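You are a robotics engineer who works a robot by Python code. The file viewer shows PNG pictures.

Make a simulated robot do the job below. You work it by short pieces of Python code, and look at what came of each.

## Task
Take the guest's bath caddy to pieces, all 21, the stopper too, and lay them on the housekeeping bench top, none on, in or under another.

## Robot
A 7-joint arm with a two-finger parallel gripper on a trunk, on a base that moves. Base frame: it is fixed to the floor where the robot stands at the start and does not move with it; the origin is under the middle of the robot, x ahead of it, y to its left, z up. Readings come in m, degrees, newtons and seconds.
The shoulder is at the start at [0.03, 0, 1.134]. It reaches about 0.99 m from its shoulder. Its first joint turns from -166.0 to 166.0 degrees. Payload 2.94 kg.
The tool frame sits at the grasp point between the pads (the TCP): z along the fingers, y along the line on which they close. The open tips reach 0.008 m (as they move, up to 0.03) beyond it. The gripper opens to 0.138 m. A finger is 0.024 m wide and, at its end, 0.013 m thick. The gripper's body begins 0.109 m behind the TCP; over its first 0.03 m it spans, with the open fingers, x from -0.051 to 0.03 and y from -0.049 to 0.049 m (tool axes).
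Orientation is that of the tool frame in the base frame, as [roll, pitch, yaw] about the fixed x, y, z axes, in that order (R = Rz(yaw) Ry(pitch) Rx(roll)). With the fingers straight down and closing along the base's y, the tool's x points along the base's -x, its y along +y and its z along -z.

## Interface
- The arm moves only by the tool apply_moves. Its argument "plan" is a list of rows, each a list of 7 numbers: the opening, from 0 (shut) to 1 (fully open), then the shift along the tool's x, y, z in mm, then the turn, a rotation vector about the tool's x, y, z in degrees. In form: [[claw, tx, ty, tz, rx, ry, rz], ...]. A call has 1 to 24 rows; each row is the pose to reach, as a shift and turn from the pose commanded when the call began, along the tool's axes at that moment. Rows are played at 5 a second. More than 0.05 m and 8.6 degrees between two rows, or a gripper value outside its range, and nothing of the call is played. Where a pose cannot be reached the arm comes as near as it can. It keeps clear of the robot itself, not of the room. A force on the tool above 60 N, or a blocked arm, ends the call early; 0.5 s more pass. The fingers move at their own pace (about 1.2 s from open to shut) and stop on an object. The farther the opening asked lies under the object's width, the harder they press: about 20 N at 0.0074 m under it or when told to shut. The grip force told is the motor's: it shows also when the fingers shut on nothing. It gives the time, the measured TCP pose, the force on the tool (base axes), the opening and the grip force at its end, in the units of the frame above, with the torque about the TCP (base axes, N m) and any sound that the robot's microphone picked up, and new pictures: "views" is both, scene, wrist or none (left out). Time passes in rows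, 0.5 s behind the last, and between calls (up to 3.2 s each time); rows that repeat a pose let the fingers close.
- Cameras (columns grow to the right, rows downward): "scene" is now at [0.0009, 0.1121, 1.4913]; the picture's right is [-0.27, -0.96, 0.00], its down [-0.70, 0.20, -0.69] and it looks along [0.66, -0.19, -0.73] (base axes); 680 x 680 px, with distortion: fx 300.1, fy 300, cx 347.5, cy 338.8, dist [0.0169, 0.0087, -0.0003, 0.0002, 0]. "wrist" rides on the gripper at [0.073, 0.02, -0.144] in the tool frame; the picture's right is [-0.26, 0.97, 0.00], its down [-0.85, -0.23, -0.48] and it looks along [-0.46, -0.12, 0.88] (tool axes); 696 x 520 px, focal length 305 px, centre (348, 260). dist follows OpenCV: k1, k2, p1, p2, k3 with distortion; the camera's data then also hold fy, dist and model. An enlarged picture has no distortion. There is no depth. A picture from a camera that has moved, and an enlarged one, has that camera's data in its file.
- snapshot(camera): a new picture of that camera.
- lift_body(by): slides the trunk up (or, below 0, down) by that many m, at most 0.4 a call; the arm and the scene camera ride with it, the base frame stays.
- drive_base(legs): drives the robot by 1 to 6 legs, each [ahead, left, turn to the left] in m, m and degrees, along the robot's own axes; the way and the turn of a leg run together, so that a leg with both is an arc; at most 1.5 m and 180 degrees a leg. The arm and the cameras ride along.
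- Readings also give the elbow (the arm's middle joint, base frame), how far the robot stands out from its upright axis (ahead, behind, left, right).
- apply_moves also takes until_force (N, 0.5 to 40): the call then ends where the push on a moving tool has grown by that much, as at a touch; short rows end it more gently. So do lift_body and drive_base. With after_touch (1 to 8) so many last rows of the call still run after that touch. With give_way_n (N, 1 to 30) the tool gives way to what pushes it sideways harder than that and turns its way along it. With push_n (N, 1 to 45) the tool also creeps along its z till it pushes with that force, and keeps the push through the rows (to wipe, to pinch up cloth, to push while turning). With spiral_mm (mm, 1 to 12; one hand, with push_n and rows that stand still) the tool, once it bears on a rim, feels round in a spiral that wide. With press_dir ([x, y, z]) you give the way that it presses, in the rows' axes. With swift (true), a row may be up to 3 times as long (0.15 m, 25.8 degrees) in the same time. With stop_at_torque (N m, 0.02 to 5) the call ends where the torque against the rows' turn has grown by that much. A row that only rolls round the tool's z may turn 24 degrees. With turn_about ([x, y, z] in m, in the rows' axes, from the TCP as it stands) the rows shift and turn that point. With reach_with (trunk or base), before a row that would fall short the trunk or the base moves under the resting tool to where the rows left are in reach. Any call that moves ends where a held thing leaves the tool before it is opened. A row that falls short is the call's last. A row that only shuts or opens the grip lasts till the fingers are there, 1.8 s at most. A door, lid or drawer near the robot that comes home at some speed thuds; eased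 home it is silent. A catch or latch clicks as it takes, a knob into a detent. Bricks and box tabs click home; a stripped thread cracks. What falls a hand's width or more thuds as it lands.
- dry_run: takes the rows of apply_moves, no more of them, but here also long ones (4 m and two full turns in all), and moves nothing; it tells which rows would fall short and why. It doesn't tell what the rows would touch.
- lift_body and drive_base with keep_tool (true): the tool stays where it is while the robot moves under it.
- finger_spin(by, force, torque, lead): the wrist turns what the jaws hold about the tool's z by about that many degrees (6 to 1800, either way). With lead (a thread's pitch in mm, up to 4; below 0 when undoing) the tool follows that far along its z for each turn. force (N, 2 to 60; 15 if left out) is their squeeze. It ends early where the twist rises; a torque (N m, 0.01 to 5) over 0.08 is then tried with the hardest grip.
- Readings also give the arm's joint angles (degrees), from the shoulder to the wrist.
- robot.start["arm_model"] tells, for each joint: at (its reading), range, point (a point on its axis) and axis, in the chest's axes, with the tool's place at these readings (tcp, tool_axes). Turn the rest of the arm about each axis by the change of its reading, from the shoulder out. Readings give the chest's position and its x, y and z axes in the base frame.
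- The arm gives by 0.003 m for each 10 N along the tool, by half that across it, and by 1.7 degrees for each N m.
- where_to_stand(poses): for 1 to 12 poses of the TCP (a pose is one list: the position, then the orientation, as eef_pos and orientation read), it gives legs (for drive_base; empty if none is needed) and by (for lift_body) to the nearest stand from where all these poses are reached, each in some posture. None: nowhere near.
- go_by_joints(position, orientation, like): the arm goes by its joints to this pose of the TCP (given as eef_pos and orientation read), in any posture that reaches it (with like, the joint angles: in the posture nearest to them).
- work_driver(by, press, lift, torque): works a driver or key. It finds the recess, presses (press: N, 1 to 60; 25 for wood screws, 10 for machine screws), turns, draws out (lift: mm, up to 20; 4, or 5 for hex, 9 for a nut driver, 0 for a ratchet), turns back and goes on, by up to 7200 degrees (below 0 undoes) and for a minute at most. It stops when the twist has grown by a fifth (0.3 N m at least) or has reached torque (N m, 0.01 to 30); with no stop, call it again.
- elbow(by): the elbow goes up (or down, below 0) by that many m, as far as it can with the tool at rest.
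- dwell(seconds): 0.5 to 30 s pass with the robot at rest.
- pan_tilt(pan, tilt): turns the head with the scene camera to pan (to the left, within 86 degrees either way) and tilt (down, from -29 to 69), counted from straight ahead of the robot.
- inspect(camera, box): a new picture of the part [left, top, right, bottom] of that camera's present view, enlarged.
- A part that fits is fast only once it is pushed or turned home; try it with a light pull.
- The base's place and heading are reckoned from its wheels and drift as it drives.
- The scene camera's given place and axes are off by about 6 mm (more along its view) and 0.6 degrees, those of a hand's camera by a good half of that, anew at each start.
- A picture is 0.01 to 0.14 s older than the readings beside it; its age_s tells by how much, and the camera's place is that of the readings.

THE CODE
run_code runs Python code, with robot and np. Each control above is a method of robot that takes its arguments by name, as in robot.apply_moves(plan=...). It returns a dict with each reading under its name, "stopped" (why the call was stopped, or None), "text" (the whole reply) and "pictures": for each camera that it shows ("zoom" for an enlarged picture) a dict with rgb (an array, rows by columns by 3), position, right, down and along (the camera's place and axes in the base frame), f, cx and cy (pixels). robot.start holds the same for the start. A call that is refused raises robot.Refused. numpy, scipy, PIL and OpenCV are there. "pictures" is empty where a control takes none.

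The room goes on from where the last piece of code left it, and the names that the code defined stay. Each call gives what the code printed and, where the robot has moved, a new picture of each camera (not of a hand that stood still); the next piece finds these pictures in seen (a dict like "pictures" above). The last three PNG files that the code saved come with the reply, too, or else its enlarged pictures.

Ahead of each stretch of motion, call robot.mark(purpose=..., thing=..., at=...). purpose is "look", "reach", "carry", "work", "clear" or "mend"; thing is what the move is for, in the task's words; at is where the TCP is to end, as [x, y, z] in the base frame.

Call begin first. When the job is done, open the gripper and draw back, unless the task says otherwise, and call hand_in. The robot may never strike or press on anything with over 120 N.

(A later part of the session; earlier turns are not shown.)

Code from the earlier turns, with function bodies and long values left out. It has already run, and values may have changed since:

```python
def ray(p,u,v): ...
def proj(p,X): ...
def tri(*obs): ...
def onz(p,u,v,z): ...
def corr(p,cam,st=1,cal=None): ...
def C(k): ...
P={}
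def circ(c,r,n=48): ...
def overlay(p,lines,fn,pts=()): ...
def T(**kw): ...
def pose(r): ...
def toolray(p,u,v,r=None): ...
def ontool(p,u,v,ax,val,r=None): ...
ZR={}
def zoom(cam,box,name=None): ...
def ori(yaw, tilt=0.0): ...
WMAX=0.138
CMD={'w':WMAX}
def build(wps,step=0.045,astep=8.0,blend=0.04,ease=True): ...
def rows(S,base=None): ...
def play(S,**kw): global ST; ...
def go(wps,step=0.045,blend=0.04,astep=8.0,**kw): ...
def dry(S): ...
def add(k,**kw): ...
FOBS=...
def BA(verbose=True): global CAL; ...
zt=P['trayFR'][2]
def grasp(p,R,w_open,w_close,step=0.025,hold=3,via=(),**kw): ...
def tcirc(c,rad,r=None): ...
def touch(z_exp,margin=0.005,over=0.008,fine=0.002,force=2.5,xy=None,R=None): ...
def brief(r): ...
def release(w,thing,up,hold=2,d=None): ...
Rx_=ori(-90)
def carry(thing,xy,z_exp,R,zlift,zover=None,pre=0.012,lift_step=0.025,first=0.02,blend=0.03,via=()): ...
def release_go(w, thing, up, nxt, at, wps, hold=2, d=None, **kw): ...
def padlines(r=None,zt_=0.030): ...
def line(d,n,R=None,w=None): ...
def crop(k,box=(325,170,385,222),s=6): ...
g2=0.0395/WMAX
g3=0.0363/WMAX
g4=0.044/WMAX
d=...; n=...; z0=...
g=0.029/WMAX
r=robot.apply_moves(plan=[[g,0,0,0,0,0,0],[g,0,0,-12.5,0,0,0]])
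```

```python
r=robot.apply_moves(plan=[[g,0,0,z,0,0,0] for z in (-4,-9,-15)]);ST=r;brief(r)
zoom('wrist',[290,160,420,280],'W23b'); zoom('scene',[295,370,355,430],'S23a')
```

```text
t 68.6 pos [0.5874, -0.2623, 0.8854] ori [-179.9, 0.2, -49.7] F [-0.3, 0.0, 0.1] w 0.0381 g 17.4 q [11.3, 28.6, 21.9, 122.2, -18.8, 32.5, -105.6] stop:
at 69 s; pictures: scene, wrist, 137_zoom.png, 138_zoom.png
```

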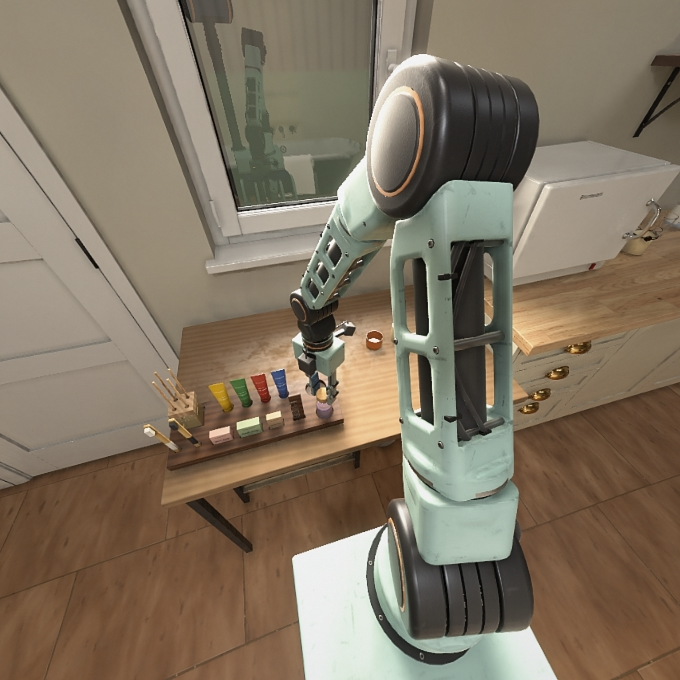

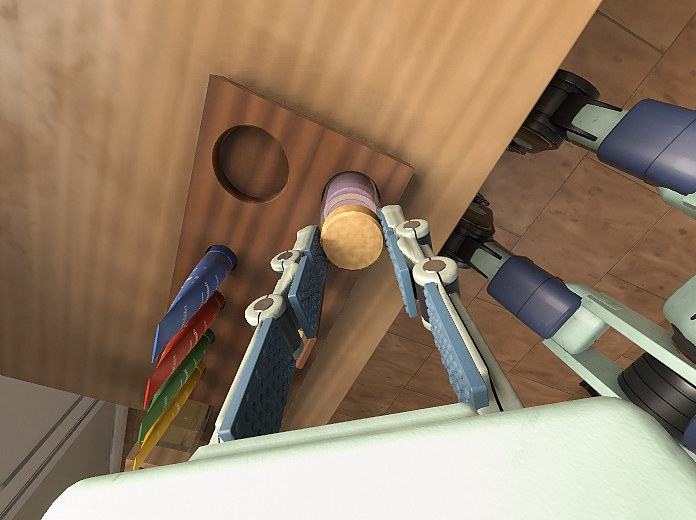

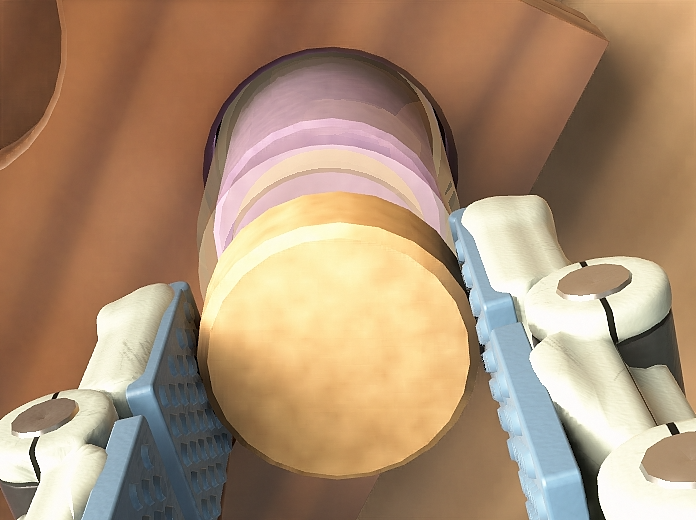

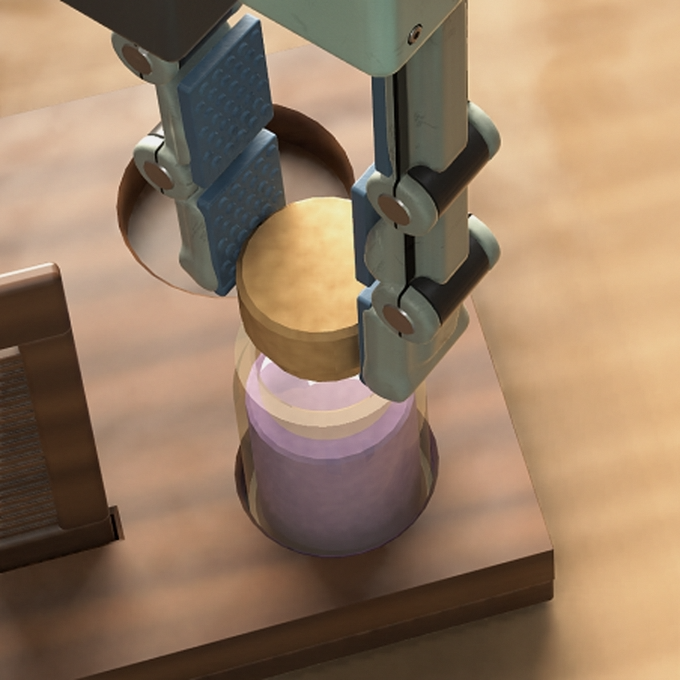

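```python
p,R=pose(ST)
robot.mark(purpose='carry',thing='stopper',at=[0.81,-0.403,0.798])
r=go([(p+[0.0,-0.002,0.02],R,0.029,0.025),([0.68,-0.35,0.905],ori(-68),0.029),([0.81,-0.403,0.865],Rx_,0.029),([0.81,-0.403,0.813],Rx_,0.029,0.03)],blend=0.03)
if not r['stopped'] and r['width']>0.036: r=touch(0.798,margin=0.006,over=0.013)
zoom('scene',[325,315,395,385],'S24a')
```

```text
t 71.0 pos [0.8099, -0.402, 0.8132] ori [-179.8, 0.2, -89.8] F [0.1, 0.2, 0.1] w 0.0381 g 17.2 q [14.1, 61.6, 11.0, 67.8, -12.1, 51.4, -91.0] stop: 
t 73.1 pos [0.8096, -0.4009, 0.7995] ori [-179.7, 0.2, -89.8] F [0.0, 0.7, 0.3] w 0.0381 g 16.8 q [14.0, 62.9, 10.8, 67.7, -12.3, 50.2, -90.9] stop: stopped in row 8: the force on the tool changed by as much as was asked; the commanded pose now lies on the ro
at 73 s; pictures: scene, wrist, 142_zoom.png
```

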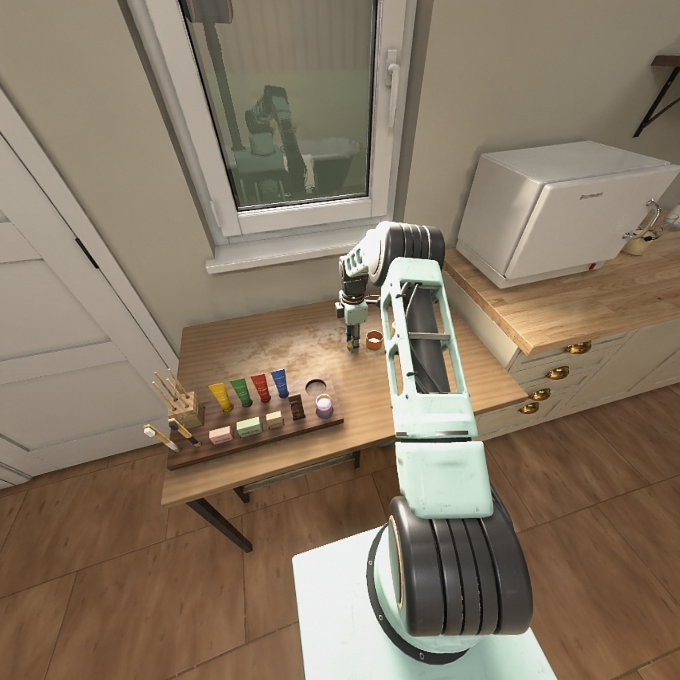

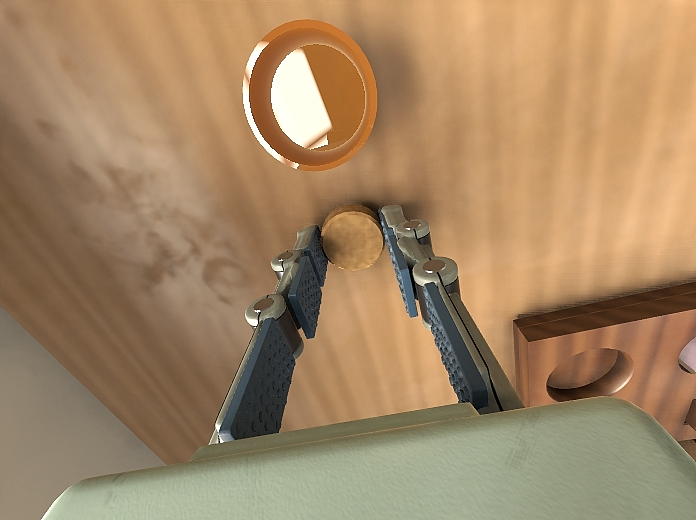

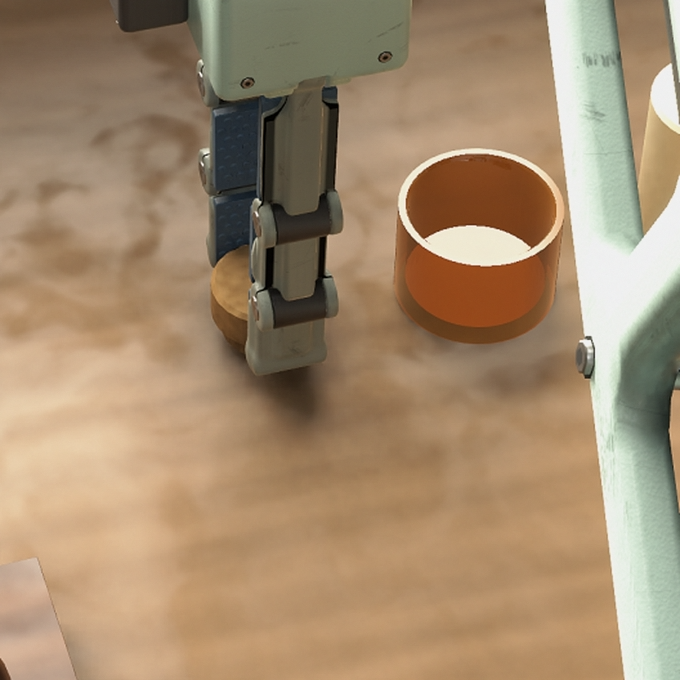

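```python
r=release(0.056,'stopper',0.04)
robot.mark(purpose='reach',thing='bath salts jar',at=[0.5875,-0.2615,0.836])
r=grasp([0.586,-0.262,0.836],Rx_,0.064,0.032,via=[([0.72,-0.36,0.895],Rx_,0.062),([0.586,-0.262,0.905],Rx_,0.064)])
zoom('wrist',[240,130,480,310],'W25a')
if not r['stopped'] and 0.039<r['width']<0.046:
    ze=r['eef_pos'][2]-0.013
    r=carry('bath salts jar',(0.81,-0.335),ze,Rx_,0.895,0.885)
    if not r['stopped'] and r['width']>0.039: r=touch(ze,margin=0.004)
zoom('scene',[305,315,385,395],'S25a')
```

```text
t 75.0 pos [0.8096, -0.403, 0.8395] ori [-179.7, 0.2, -89.8] F [-0.4, 1.2, -1.1] w 0.0562 g 0.0 q [14.4, 58.8, 11.4, 68.7, -12.0, 53.3, -91.0] stop: 
t 78.7 pos [0.587, -0.26, 0.8365] ori [179.8, 0.0, -90.2] F [0.61, 0.04, 0.33] w 0.044 g 19.9 q [1.2, 34.4, 10.8, 122.0, -14.4, 24.9, -68.6] stop: 
t 81.5 pos [0.8095, -0.3343, 0.8351] ori [-180.0, -0.1, -90.2] F [0.2, -0.4, -0.7] w 0.044 g 20.0 q [8.9, 58.7, 12.6, 70.1, -13.8, 52.6, -83.2] stop: 
t 83.2 pos [0.8104, -0.3352, 0.8228] ori [-180.0, -0.1, -90.2] F [-0.1, 0.4, 0.0] w 0.044 g 20.2 q [8.9, 59.9, 12.5, 69.8, -14.0, 51.7, -83.2] stop: stopped in row 6: the force on the tool changed by as much as was asked; the commanded pose now lies on the ro
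at 83 s; pictures: scene, wrist, 146_zoom.png, 149_zoom.png
```

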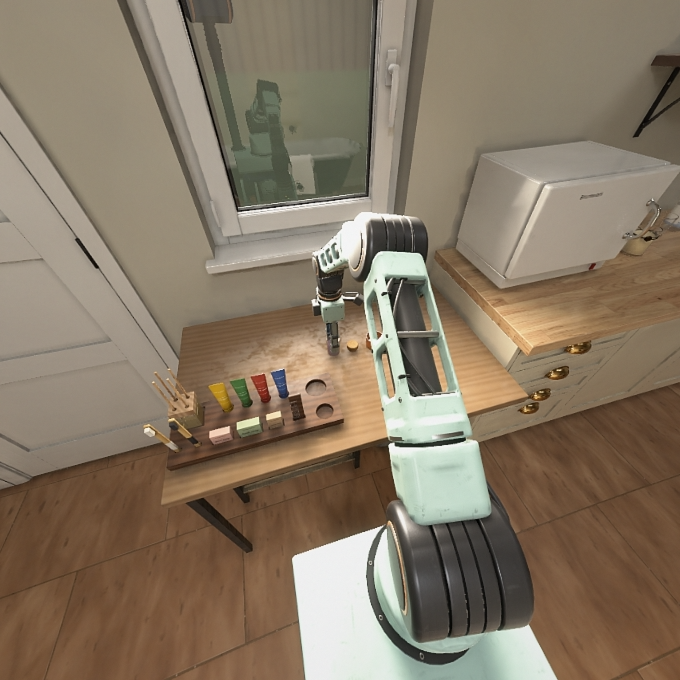

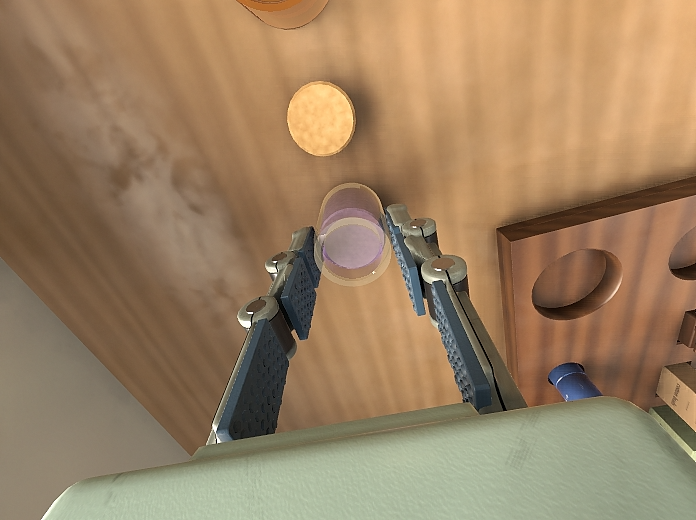

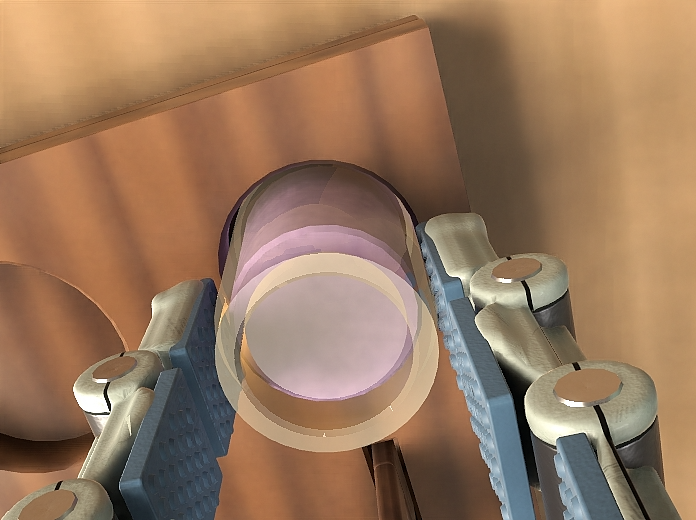

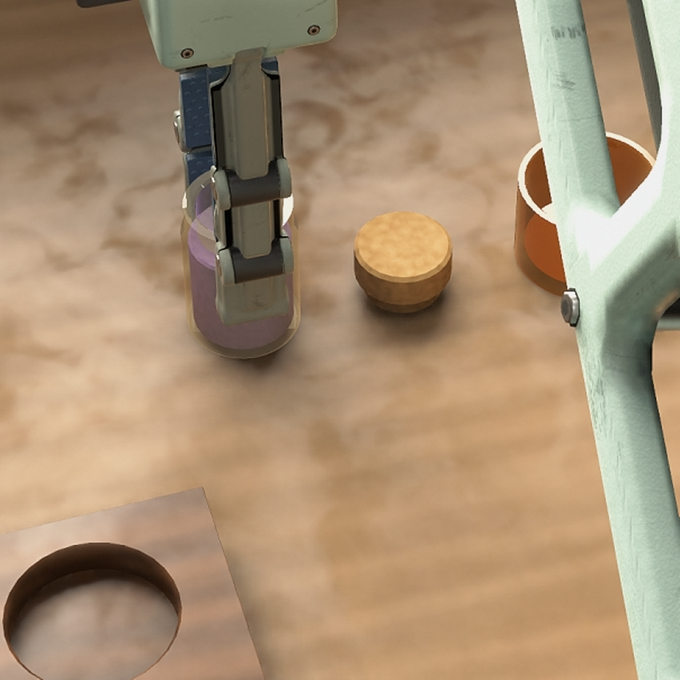

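```python
cL,e1=T(S1b=(319,303),W1a=(464,145),s2=(231,260),w2=(437,259)); cR,e2=T(S1b=(381,290),W1a=(380,164),s2=(318,243),w2=(350,278))
print('comb',cL,cR,'slot',[onz(C('S3a'),*u,zt) for u in ((79,556),(85,584),(218,548),(213,519))])
bL=T(s1=(143,362),S1a=(91,368))[0];bR=T(s1=(280,333),S1a=(216,338),w1=(316,170))[0]
print('brush',bL,bR,[onz(C('S3b'),*u,zt) for u in ((145,318),(211,299),(213,267),(335,267),(401,248),(402,216))])
def tcp(c,R,d=0.020): return np.array(c)-R.apply([0,0,d])
up=([0.81,-0.335,0.93],Rx_,0.06)
for th in (30,45,60,70,-45):
    R=ori(180,th); c=np.array([0.586,-0.193,0.882])
    print(th,end=' '); dry([up,(tcp(c,R,0.07),R,0.05),(tcp(c,R),R,0.05),(tcp(c,R)+[0,0,0.04],R,0.05)])
for th in (60,70):
    R=ori(180,th)
    for c in ([0.562,0.056,0.895],[0.64,0.062,0.93]):
        print(th,c,end=' '); dry([up,([0.6,-0.1,1.05],ori(180,20),0.05),(tcp(c,R,0.08),R,0.05),(tcp(c,R),R,0.05),(tcp(c,R)+[0,0,0.11],R,0.05),([0.7,-0.45,0.9],ori(180,th-90),0.05),([0.7,-0.45,0.79],ori(180,th-90),0.05)])
```

```text
comb [ 0.587  -0.1796  0.8897] [ 0.5858 -0.2074  0.891 ] slot [array([ 0.589 , -0.1758,  0.7851]), array([ 0.5808, -0.1762,  0.7851]), array([ 0.5822, -0.21  ,  0.7851]), array([ 0.5907, -0.21  ,  0.7851])]
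brush [0.5535 0.099  0.9413] [0.5546 0.0546 0.9417] [array([0.5701, 0.109 , 0.7851]), array([0.5711, 0.0937, 0.7851]), array([0.5798, 0.0942, 0.7851]), array([0.5719, 0.0645, 0.7851]), array([0.5729, 0.0488, 0.7851]), array([0.5818, 0.0492, 0.7851])]
30 4 rows: would fall short: row 2 (row 2: joint 4 at its end (1 is at the shoulder); short by 0.009 m and 3.0 degrees; another posture of the arm reaches the last pose; with reach_with the robot looks for a place from which the rows are in reach)
45 4 rows: would fall short: row 2, 3, 4 (row 2: joint 4 at its end (1 is at the shoulder); short by 0.077 m and 24.0 degrees; the last pose is in reach with the trunk moved by -0.2 m; with reach_with the robot looks for a place from which the rows are in reach)
60 4 rows: would fall short: row 2, 3, 4 (row 2: joint 4 at its end (1 is at the shoulder); short by 0.114 m and 37.0 degrees; the last pose is in reach with the trunk moved by -0.3 m; with reach_with the robot looks for a place from which the rows are in reach)
70 4 rows: would fall short: row 2, 3, 4 (row 2: joint 4 at its end (1 is at the shoulder); short by 0.13 m and 44.0 degrees; the last pose is in reach with the trunk moved by -0.35 m; with reach_with the robot looks for a place from which the rows are in reach)
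-45 4 rows: every row is in reach
60 [0.562, 0.056, 0.895] 7 rows: every row is in reach
60 [0.64, 0.062, 0.93] 7 rows: every row is in reach
70 [0.562, 0.056, 0.895] 7 rows: every row is in reach
70 [0.64, 0.062, 0.93] 7 rows: every row is in reach
at 83 s; pictures: scene, wrist
```

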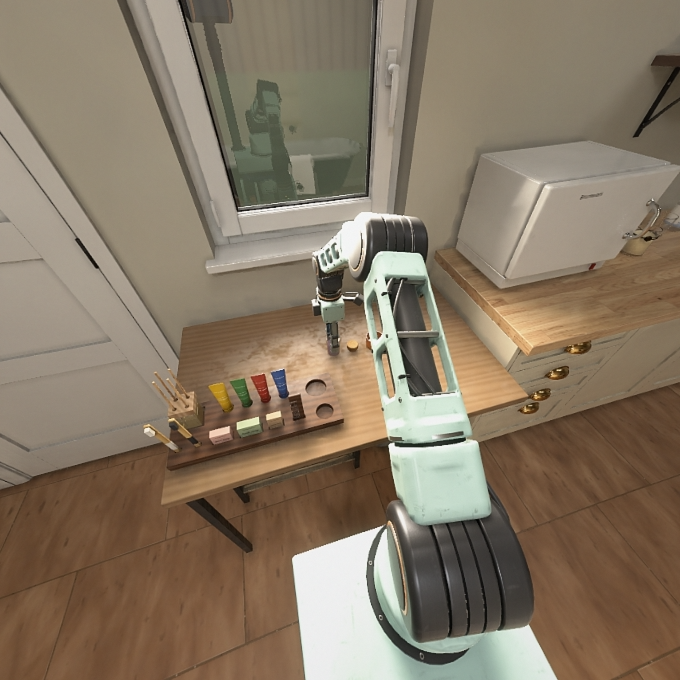

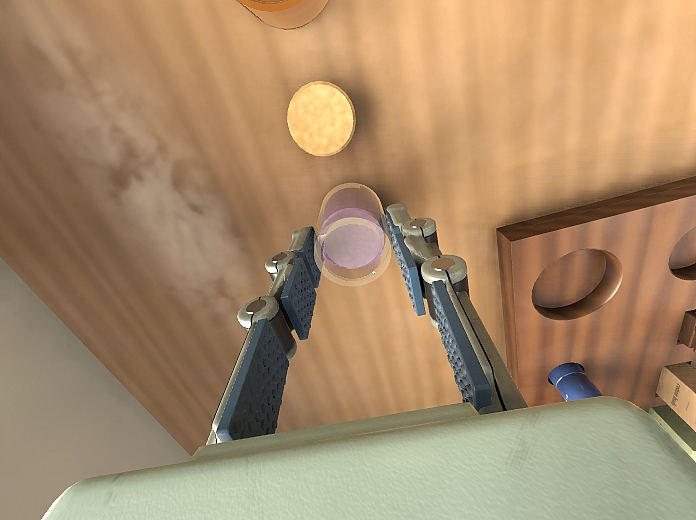

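```python
Rb=ori(-88.1)
def ctr(n): return np.mean([P[n+k] for k in('BL','BR','FL','FR')],0)
r=release(0.062,'bath salts jar',0.06)
c=ctr('buds');print(c)
robot.mark(purpose='reach',thing='cotton buds box',at=[float(c[0]),float(c[1]),0.835])
r=grasp([c[0],c[1],0.835],Rb,0.040,0.008,via=[([0.76,-0.29,0.96],Rb,0.052),([c[0],c[1],0.965],Rb,0.040)],step=0.03)
zoom('wrist',[240,130,480,310],'W26a')
```

```text
t 85.2 pos [0.8101, -0.3357, 0.8825] ori [-180.0, -0.1, -90.2] F [-0.7, -0.3, 0.4] w 0.0619 g 0.1 q [9.4, 54.3, 13.5, 70.0, -13.2, 57.0, -83.5] stop: 
[ 0.5832 -0.1336  0.8272]
t 89.5 pos [0.5823, -0.1339, 0.8363] ori [-180.0, 0.1, -88.1] F [0.91, -0.23, 0.04] w 0.0166 g 15.8 q [-13.0, 37.6, 14.2, 115.8, -18.0, 28.7, -51.1] stop:
at 90 s; pictures: scene, wrist, 163_zoom.png
```

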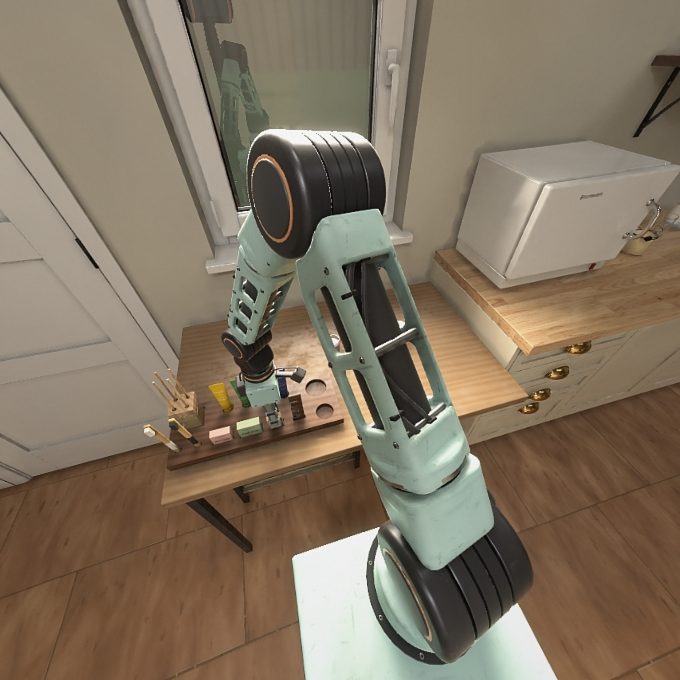

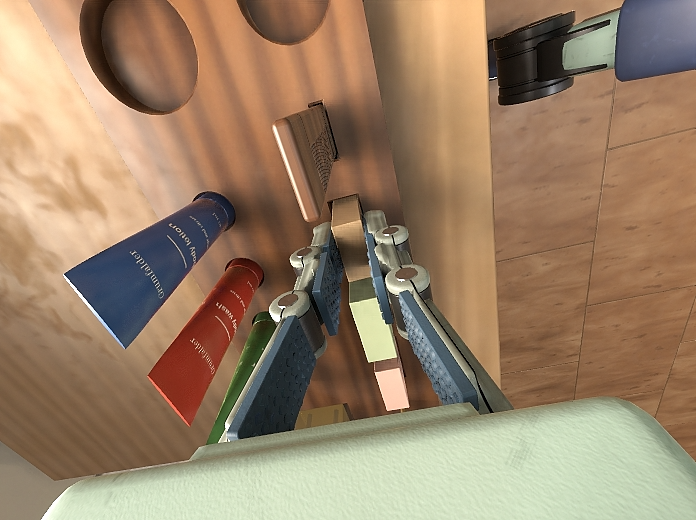

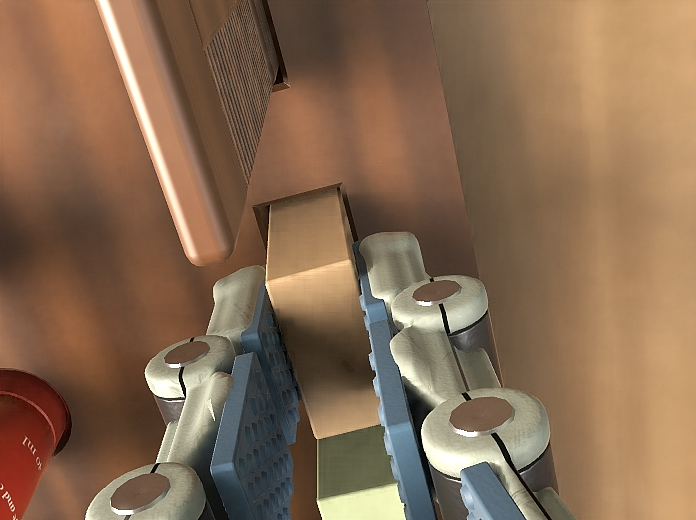

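```python
zoom('wrist',[220,90,410,232],'W26c'); zoom('wrist',[0,0,696,520],'W26')
ze=ST['eef_pos'][2]-0.0135
r=carry('cotton buds box',(0.858,-0.262),ze,Rb,0.99,0.97,blend=0.04)
if not r['stopped'] and r['width']>0.015:
    r=touch(ze,margin=0.004)
    if r['stopped']:
        r=release(0.036,'cotton buds box',0.05)
        c=ctr('soap');print(c)
        robot.mark(purpose='reach',thing='bath soap',at=[float(c[0]),float(c[1]),0.831])
        r=grasp([c[0],c[1],0.831],Rb,0.042,0.012,via=[([0.79,-0.21,0.965],Rb,0.040),([c[0],c[1],0.965],Rb,0.042)],step=0.03)
zoom('scene',[270,300,370,400],'S27a')
```

```text
t 94.0 pos [0.8576, -0.2611, 0.8344] ori [179.9, 0.1, -88.1] F [0.2, -0.4, 0.4] w 0.0166 g 14.8 q [1.5, 68.4, 14.8, 50.1, -15.4, 63.0, -80.3] stop: 
t 95.8 pos [0.859, -0.2612, 0.8227] ori [179.9, 0.1, -88.1] F [-0.9, 1.0, 0.6] w 0.0166 g 15.0 q [1.5, 69.8, 14.7, 49.3, -15.5, 62.5, -80.4] stop: stopped in row 6: the force on the tool changed by as much as was asked; the commanded pose now lies on the ro
t 97.7 pos [0.8581, -0.2629, 0.8722] ori [179.9, 0.1, -88.1] F [0.4, 0.2, -0.7] w 0.0362 g 0.1 q [1.8, 65.1, 15.2, 50.1, -14.9, 66.3, -80.6] stop: 
[ 0.5808 -0.0705  0.823 ]
t 102.2 pos [0.5808, -0.0697, 0.8299] ori [-179.7, -0.4, -88.2] F [1.51, 0.02, -0.22] w 0.0211 g 16.5 q [-20.8, 41.3, 14.5, 109.4, -19.4, 31.6, -42.9] stop:
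at 102 s; pictures: scene, wrist, 165_zoom.png, 166_zoom.png, 171_zoom.png
```

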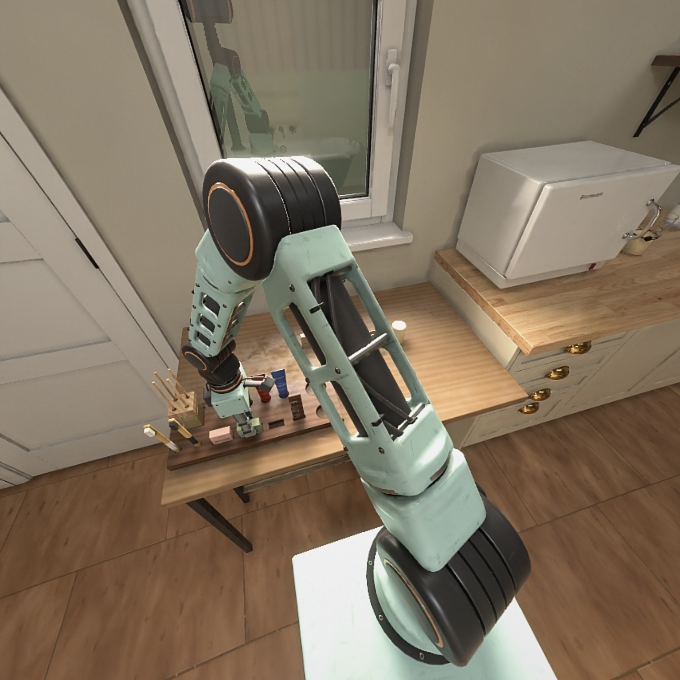

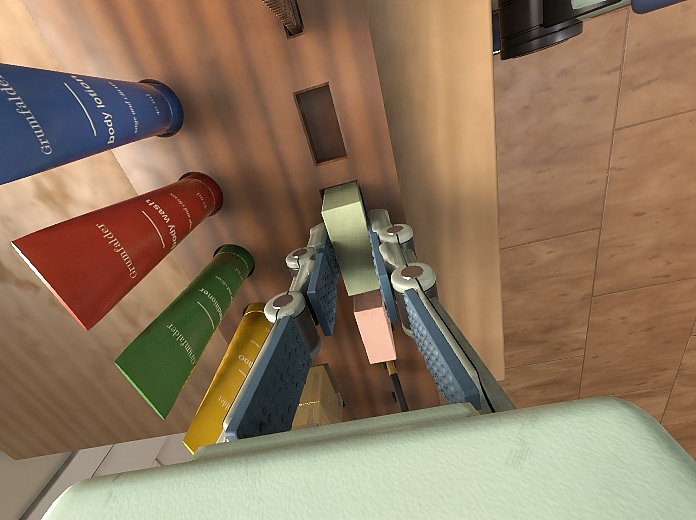

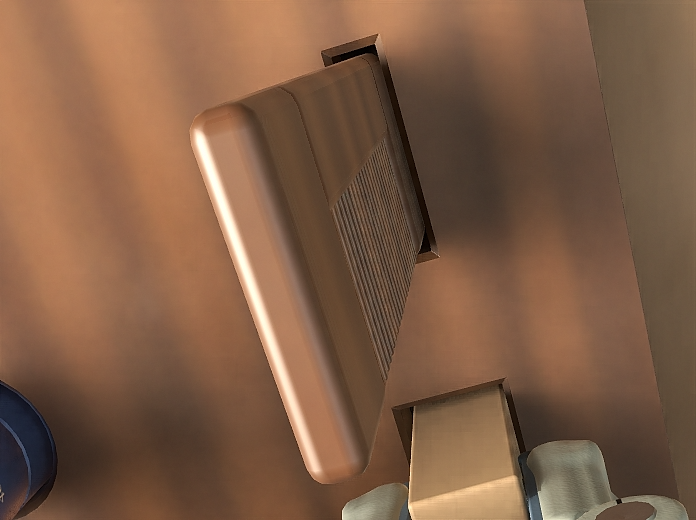

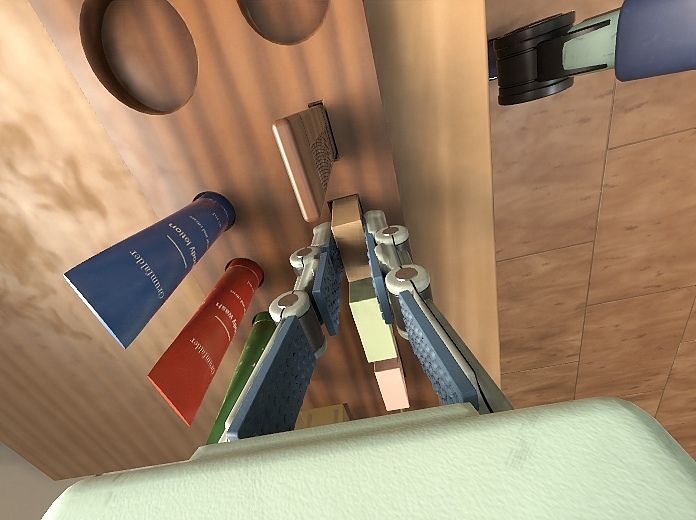

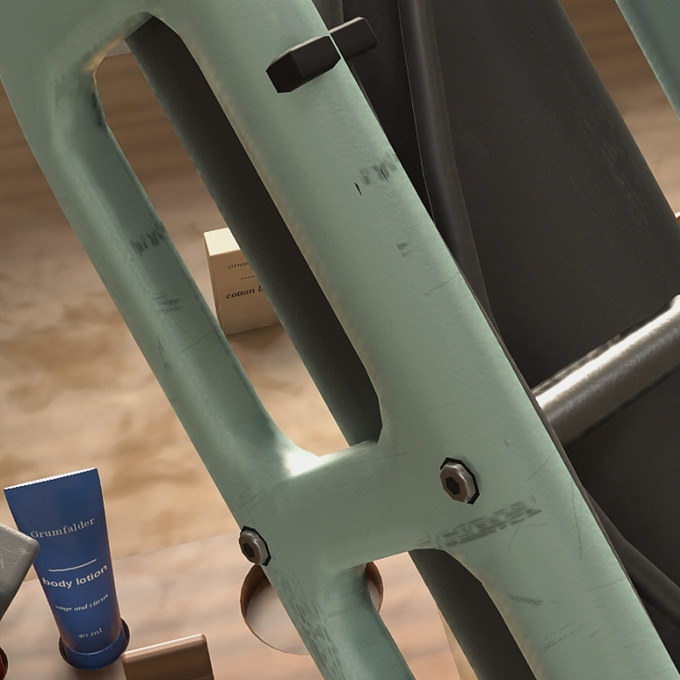

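```python
zoom('wrist',[0,0,696,520],'W27')
ze=ST['eef_pos'][2]-0.0135
r=carry('bath soap',(0.853,-0.188),ze,Rb,0.985,0.97,blend=0.04)
if not r['stopped'] and r['width']>0.019: r=touch(ze,margin=0.004)
zoom('scene',[270,380,325,435],'S28a'); zoom('scene',[130,395,215,480],'S28b');  zoom('scene',[140,355,210,425],'S28c')
print(onz(C('W26c'),222,112,0.890),onz(C('W26c'),337,478,0.890))
for n,uv in dict(blueR=(64,275),blueL=(124,348),redR=(148,377),redL=(191,426)).items(): print(n,P[n],onz(C('W26'),*uv,P[n][2]))
for n,uv in dict(redR=(12,243),redL=(87,331),greenR=(115,363),greenL=(164,420),yelR=(183,441)).items(): print(n,P[n],onz(C('W27'),*uv,P[n][2]))
```

```text
t 106.7 pos [0.8535, -0.1866, 0.8271] ori [179.9, 0.0, -88.0] F [-1.0, 0.0, -0.2] w 0.0211 g 16.3 q [-4.9, 70.8, 15.5, 46.5, -16.2, 64.4, -74.3] stop: 
t 108.4 pos [0.8528, -0.1858, 0.8169] ori [179.9, 0.0, -88.0] F [-0.4, 0.1, 0.7] w 0.0211 g 16.5 q [-5.0, 72.0, 15.4, 45.9, -16.2, 63.9, -74.3] stop: stopped in row 6: the force on the tool changed by as much as was asked; the commanded pose now lies on the ro
[ 0.5878 -0.2073  0.89  ] [ 0.5875 -0.1777  0.89  ]
blueR [ 0.6703 -0.1797  0.8929] [ 0.6744 -0.1786  0.8929]
blueL [ 0.6694 -0.1451  0.8929] [ 0.6736 -0.1441  0.8929]
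redR [ 0.6687 -0.1295  0.8929] [ 0.673  -0.1272  0.8929]
redL [ 0.6678 -0.0951  0.8928] [ 0.6711 -0.0927  0.8928]
redR [ 0.6687 -0.1295  0.8929] [ 0.6726 -0.1291  0.8929]
redL [ 0.6678 -0.0951  0.8928] [ 0.6719 -0.0941  0.8928]
greenR [ 0.667  -0.0798  0.8932] [ 0.6707 -0.0784  0.8932]
greenL [ 0.666  -0.0456  0.8929] [ 0.6701 -0.0436  0.8929]
yelR [ 0.6653 -0.03    0.8931] [ 0.669  -0.0284  0.8931]
at 108 s; pictures: scene, wrist, 176_zoom.png, 177_zoom.png, 178_zoom.png
```

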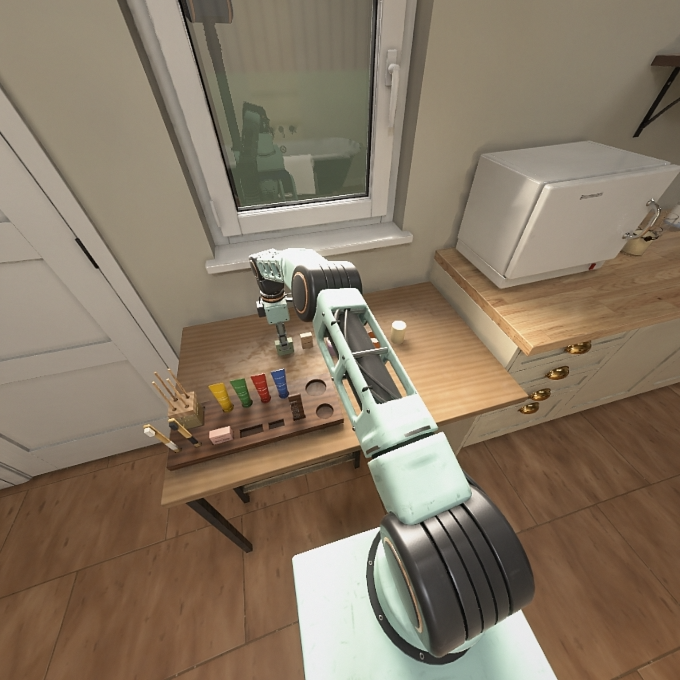

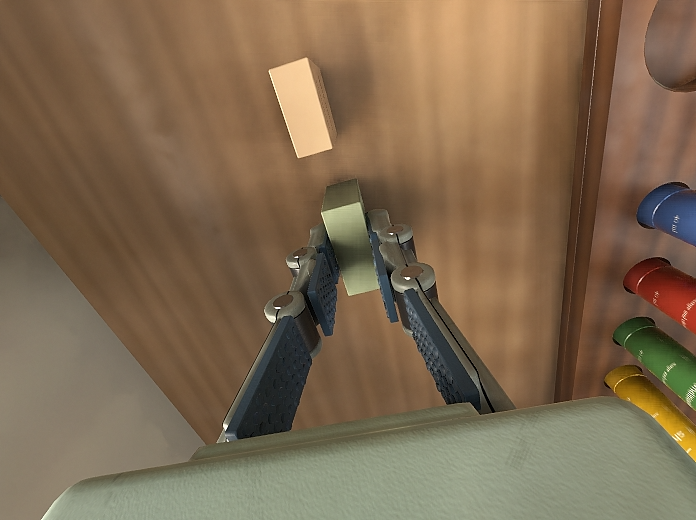

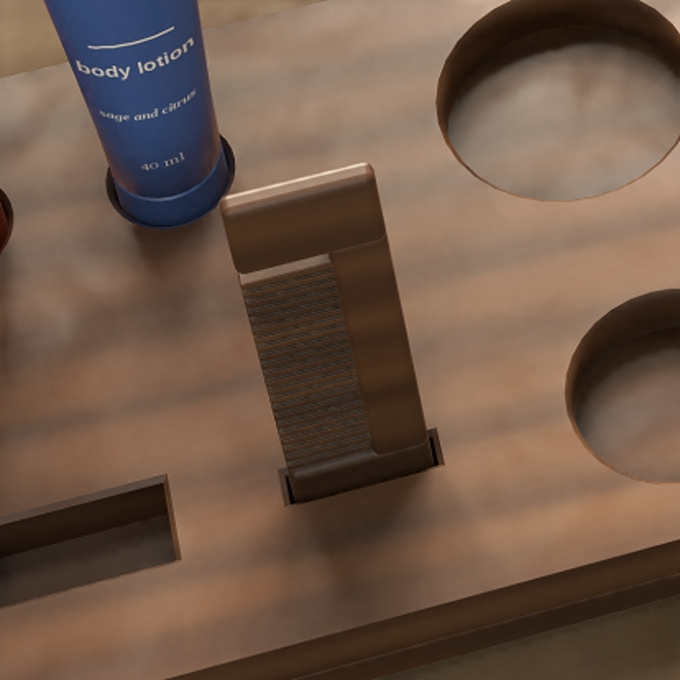

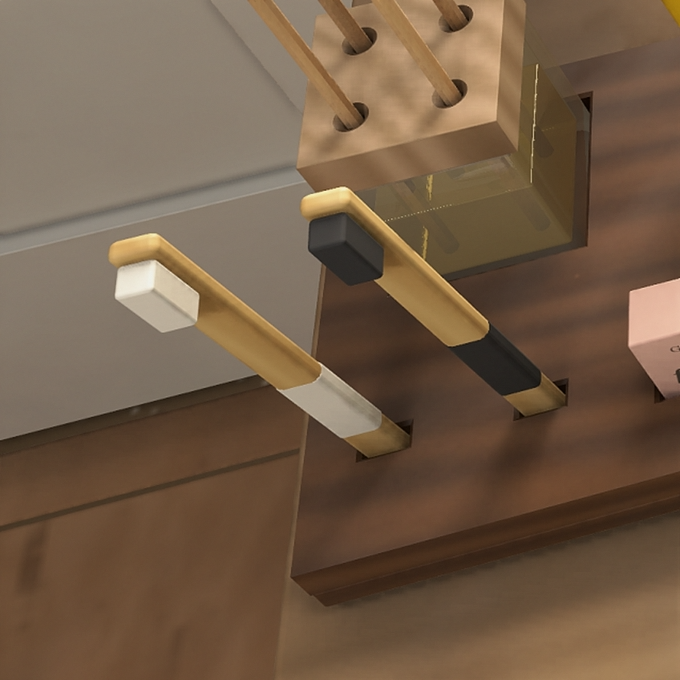

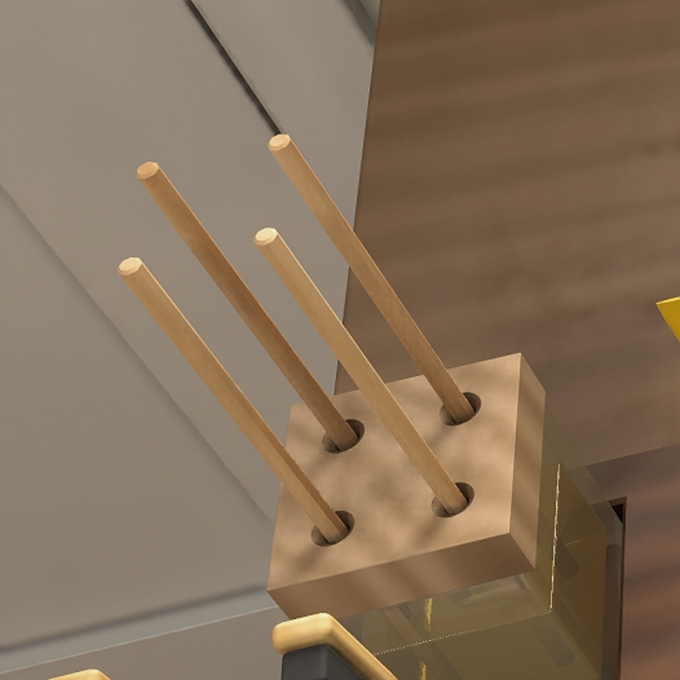

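```python
add('W26',blueR=(64,275),blueL=(124,348),redR=(148,377),redL=(191,426))
add('W27',redR=(12,243),redL=(87,331),greenR=(115,363),greenL=(164,420),yelR=(183,441))
add('W4a',trayBR=(50,344)); add('W6a',trayFR=(411,15))
FOBS=[o for o in FOBS if not (o[0]=='W2a' and o[1:3]==(-1,1))]
BA(verbose=False)
for n in ('trayFR','trayBR','trayFL','blueR','yelL','pinkFL','reedFR','reedFL','reedBR','reedBL','capFR','benchFL'): print(n,P[n])
for k,w,a,b in [('W1',.1382,(635,262),(114,372)),('W2a',.0676,(519,296),None),('W4a',.0561,(637,376),None),('W3a',.046,(594,384),None),('W6a',.0382,(564,393),None),('W26a',.0166,(482,414),None),('W2',.0676,(480,258),(227,313)),('W26',.0166,(406,274),(285,300))]:
    r_=ZR[k]
    A=ontool(C(k),*a,0,0.015,r_); print(k,w,A,A[1]-w/2,'' if b is None else ontool(C(k),*b,0,0.015,r_))
```

```text
rms 0.8257013107417301 max 4.1665147315149875 finger res [-1.3 -3.6 -0.1 -3.   0.9  1.1 -1.4  2.8 -1.5  1.9  0.8 -0.2  0.9  1.5 -0.   0.5  1.3  0.1 -0.2  1.2 -0.1  1. ]
pad [ 0.0119 -0.0004] tips {0.068: np.float64(0.0282), 0.138: np.float64(0.0076)}
scene [ 7.5199 -2.6332  1.818 ] [ 1.1377 -0.7316 -0.2157] sd [1.144  1.2347 0.7747] [0.0936 0.0866 0.0526]
wrist [-3.0826 -1.5389  0.9634] [-0.2652 -0.1111 -0.2873] sd [0.2061 0.3662 0.8051] [0.0479 0.0546 0.0526]
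odo [-2.0081 -5.5829 -0.4096] [-0.0532  0.1121  0.228 ] sd [0.6531 1.2258 0.4499] [0.0701 0.0521 0.0876]
trayFR [ 0.5543 -0.3052  0.7872]
trayBR [ 0.7125 -0.2998  0.7874]
trayFL [0.5395 0.1208 0.7875]
blueR [ 0.6713 -0.1794  0.8939]
yelL [0.6653 0.0038 0.8934]
pinkFL [0.5702 0.0194 0.8186]
reedFR [0.6414 0.0609 0.9713]
reedFL [0.6405 0.0885 0.9714]
reedBR [0.6688 0.0621 0.9714]
reedBL [0.6675 0.0895 0.9714]
capFR [0.6296 0.0467 0.8608]
benchFL [0.4763 0.1339 0.7581]
W1 0.1382 [ 0.015   0.0812 -0.0704] 0.01214923414316127 [ 0.015  -0.0787 -0.0719]
W2a 0.0676 [ 0.015   0.0483 -0.0478] 0.014500781387297393 
W4a 0.0561 [ 0.015   0.0423 -0.0518] 0.014227868263358888 
W3a 0.046 [ 0.015   0.0366 -0.0503] 0.013601154605364103 
W6a 0.0382 [ 0.015   0.0319 -0.0476] 0.012755589239758176 
W26a 0.0166 [ 0.015   0.0215 -0.0502] 0.013233850403870451 
W2 0.0676 [ 0.015   0.0483 -0.0488] 0.014492806417230185 [ 0.015  -0.047  -0.0484]
W26 0.0166 [ 0.015   0.0213 -0.0506] 0.013028221125299425 [ 0.015  -0.0243 -0.0501]
at 108 s; pictures: none, as the robot has not moved
```

```python
def tipz(w): return 0.030-(0.06-np.sqrt(0.06**2-(w/2-0.0225)**2))
def padlines(r=None):
    r=r or ST; t,R=pose(r); w=r['width']/2; z=tipz(2*w)
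    return [t+R.apply([[.012,s*w,z-.035],[.012,s*w,z],[-.012,s*w,z],[-.012,s*w,z-.035]]) for s in (1,-1)]
def ok(S):
    t=robot.dry_run(plan=rows(S[-24:] if len(S)<=24 else S[::2]+S[-1:]))['text']
    if 'every row' not in t: print('DRY',t)
    return 'every row' in t
Rcomb=ori(181,-45)
r=release(0.042,'bath soap',0.05)
robot.mark(purpose='reach',thing='comb',at=[0.6095,-0.1927,0.893])
S=build([([0.81,-0.188,0.95],ori(-103,-3),0.045),([0.665,-0.192,0.98],ori(186,-42),0.052),([0.632,-0.1925,0.922],Rcomb,0.052,0.03)])
if ok(S): r=play(S)
zoom('wrist',[240,130,480,310],'W29a'); zoom('scene',[260,355,340,435],'S29a')
comb=np.array([[0.5877,-0.2075,0.7875],[0.5877,-0.2075,0.892],[0.5875,-0.1777,0.892],[0.5875,-0.1777,0.7875]])
overlay(C('W29a'),[comb]+padlines(),'o1.png');overlay(C('S29a'),[comb]+padlines(),'o2.png')
```

```text
t 110.4 pos [0.8526, -0.1866, 0.866] ori [179.9, 0.0, -88.0] F [-0.1, 0.3, -0.7] w 0.0425 g 0.1 q [-4.8, 67.3, 15.8, 47.0, -15.7, 67.5, -74.3] stop: 
t 113.9 pos [0.633, -0.1939, 0.9214] ori [179.9, -45.0, -178.7] F [0.6, -0.4, 0.9] w 0.051 g 0.0 q [-10.6, 62.2, 1.0, 59.9, 6.9, 102.2, 9.4] stop:
at 114 s; pictures: scene, wrist, o1.png, o2.png
```

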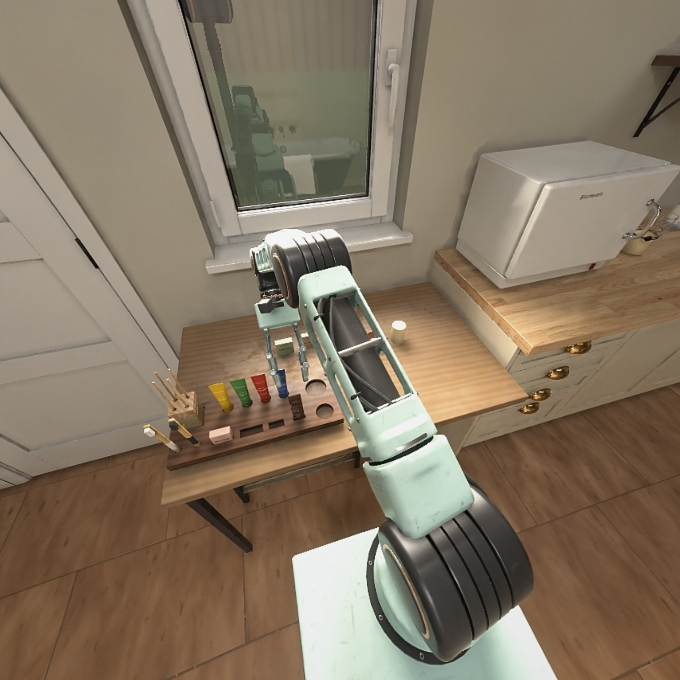

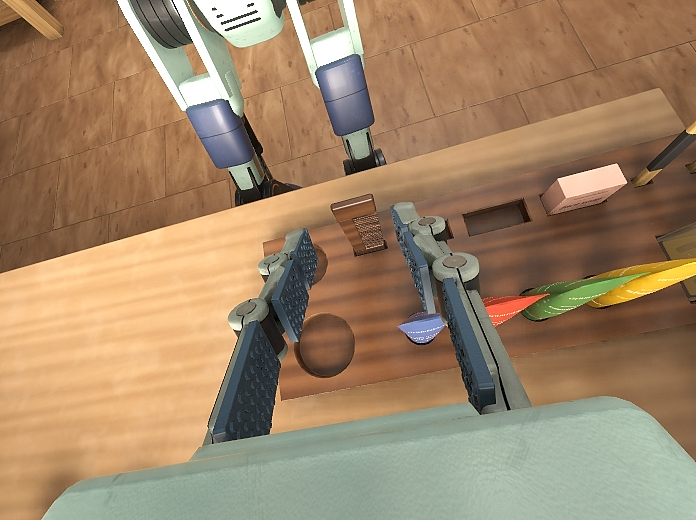

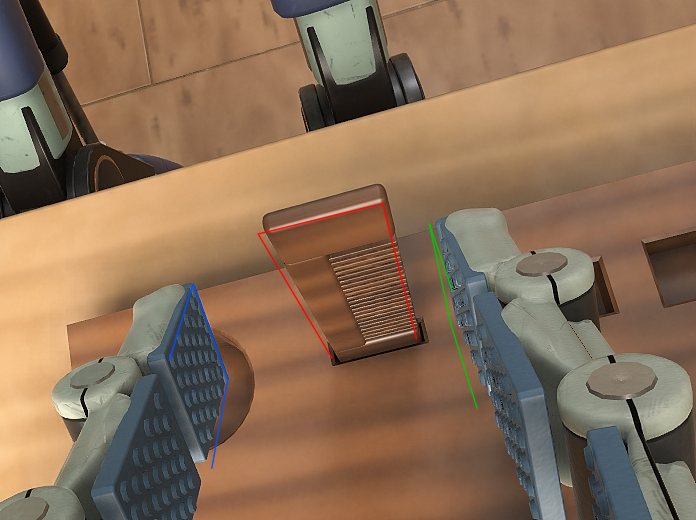

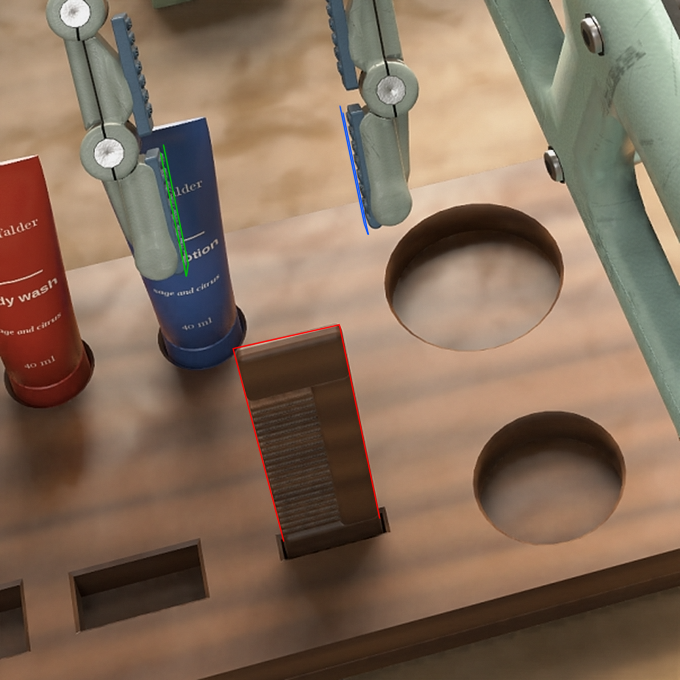

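```python
ct,e=T(W29a=(323,205),S29a=(288,339),W26c=(275,282));print(ct,e)
r=grasp([0.6082,-0.192,0.894],Rcomb,0.050,0.023,step=0.018)
zoom('wrist',[270,150,440,290],'W30a'); zoom('scene',[265,365,330,430],'S30a')
```

```text
[ 0.586  -0.193   0.8932] [2.1, 0.3, 2.1]
t 116.2 pos [0.6078, -0.1917, 0.8949] ori [179.7, -45.1, -178.8] F [-0.02, -0.24, 0.11] w 0.03 g 15.7 q [-10.9, 60.7, 1.2, 68.1, 7.2, 95.5, 9.2] stop:
at 116 s; pictures: scene, wrist, 187_zoom.png, 188_zoom.png
```

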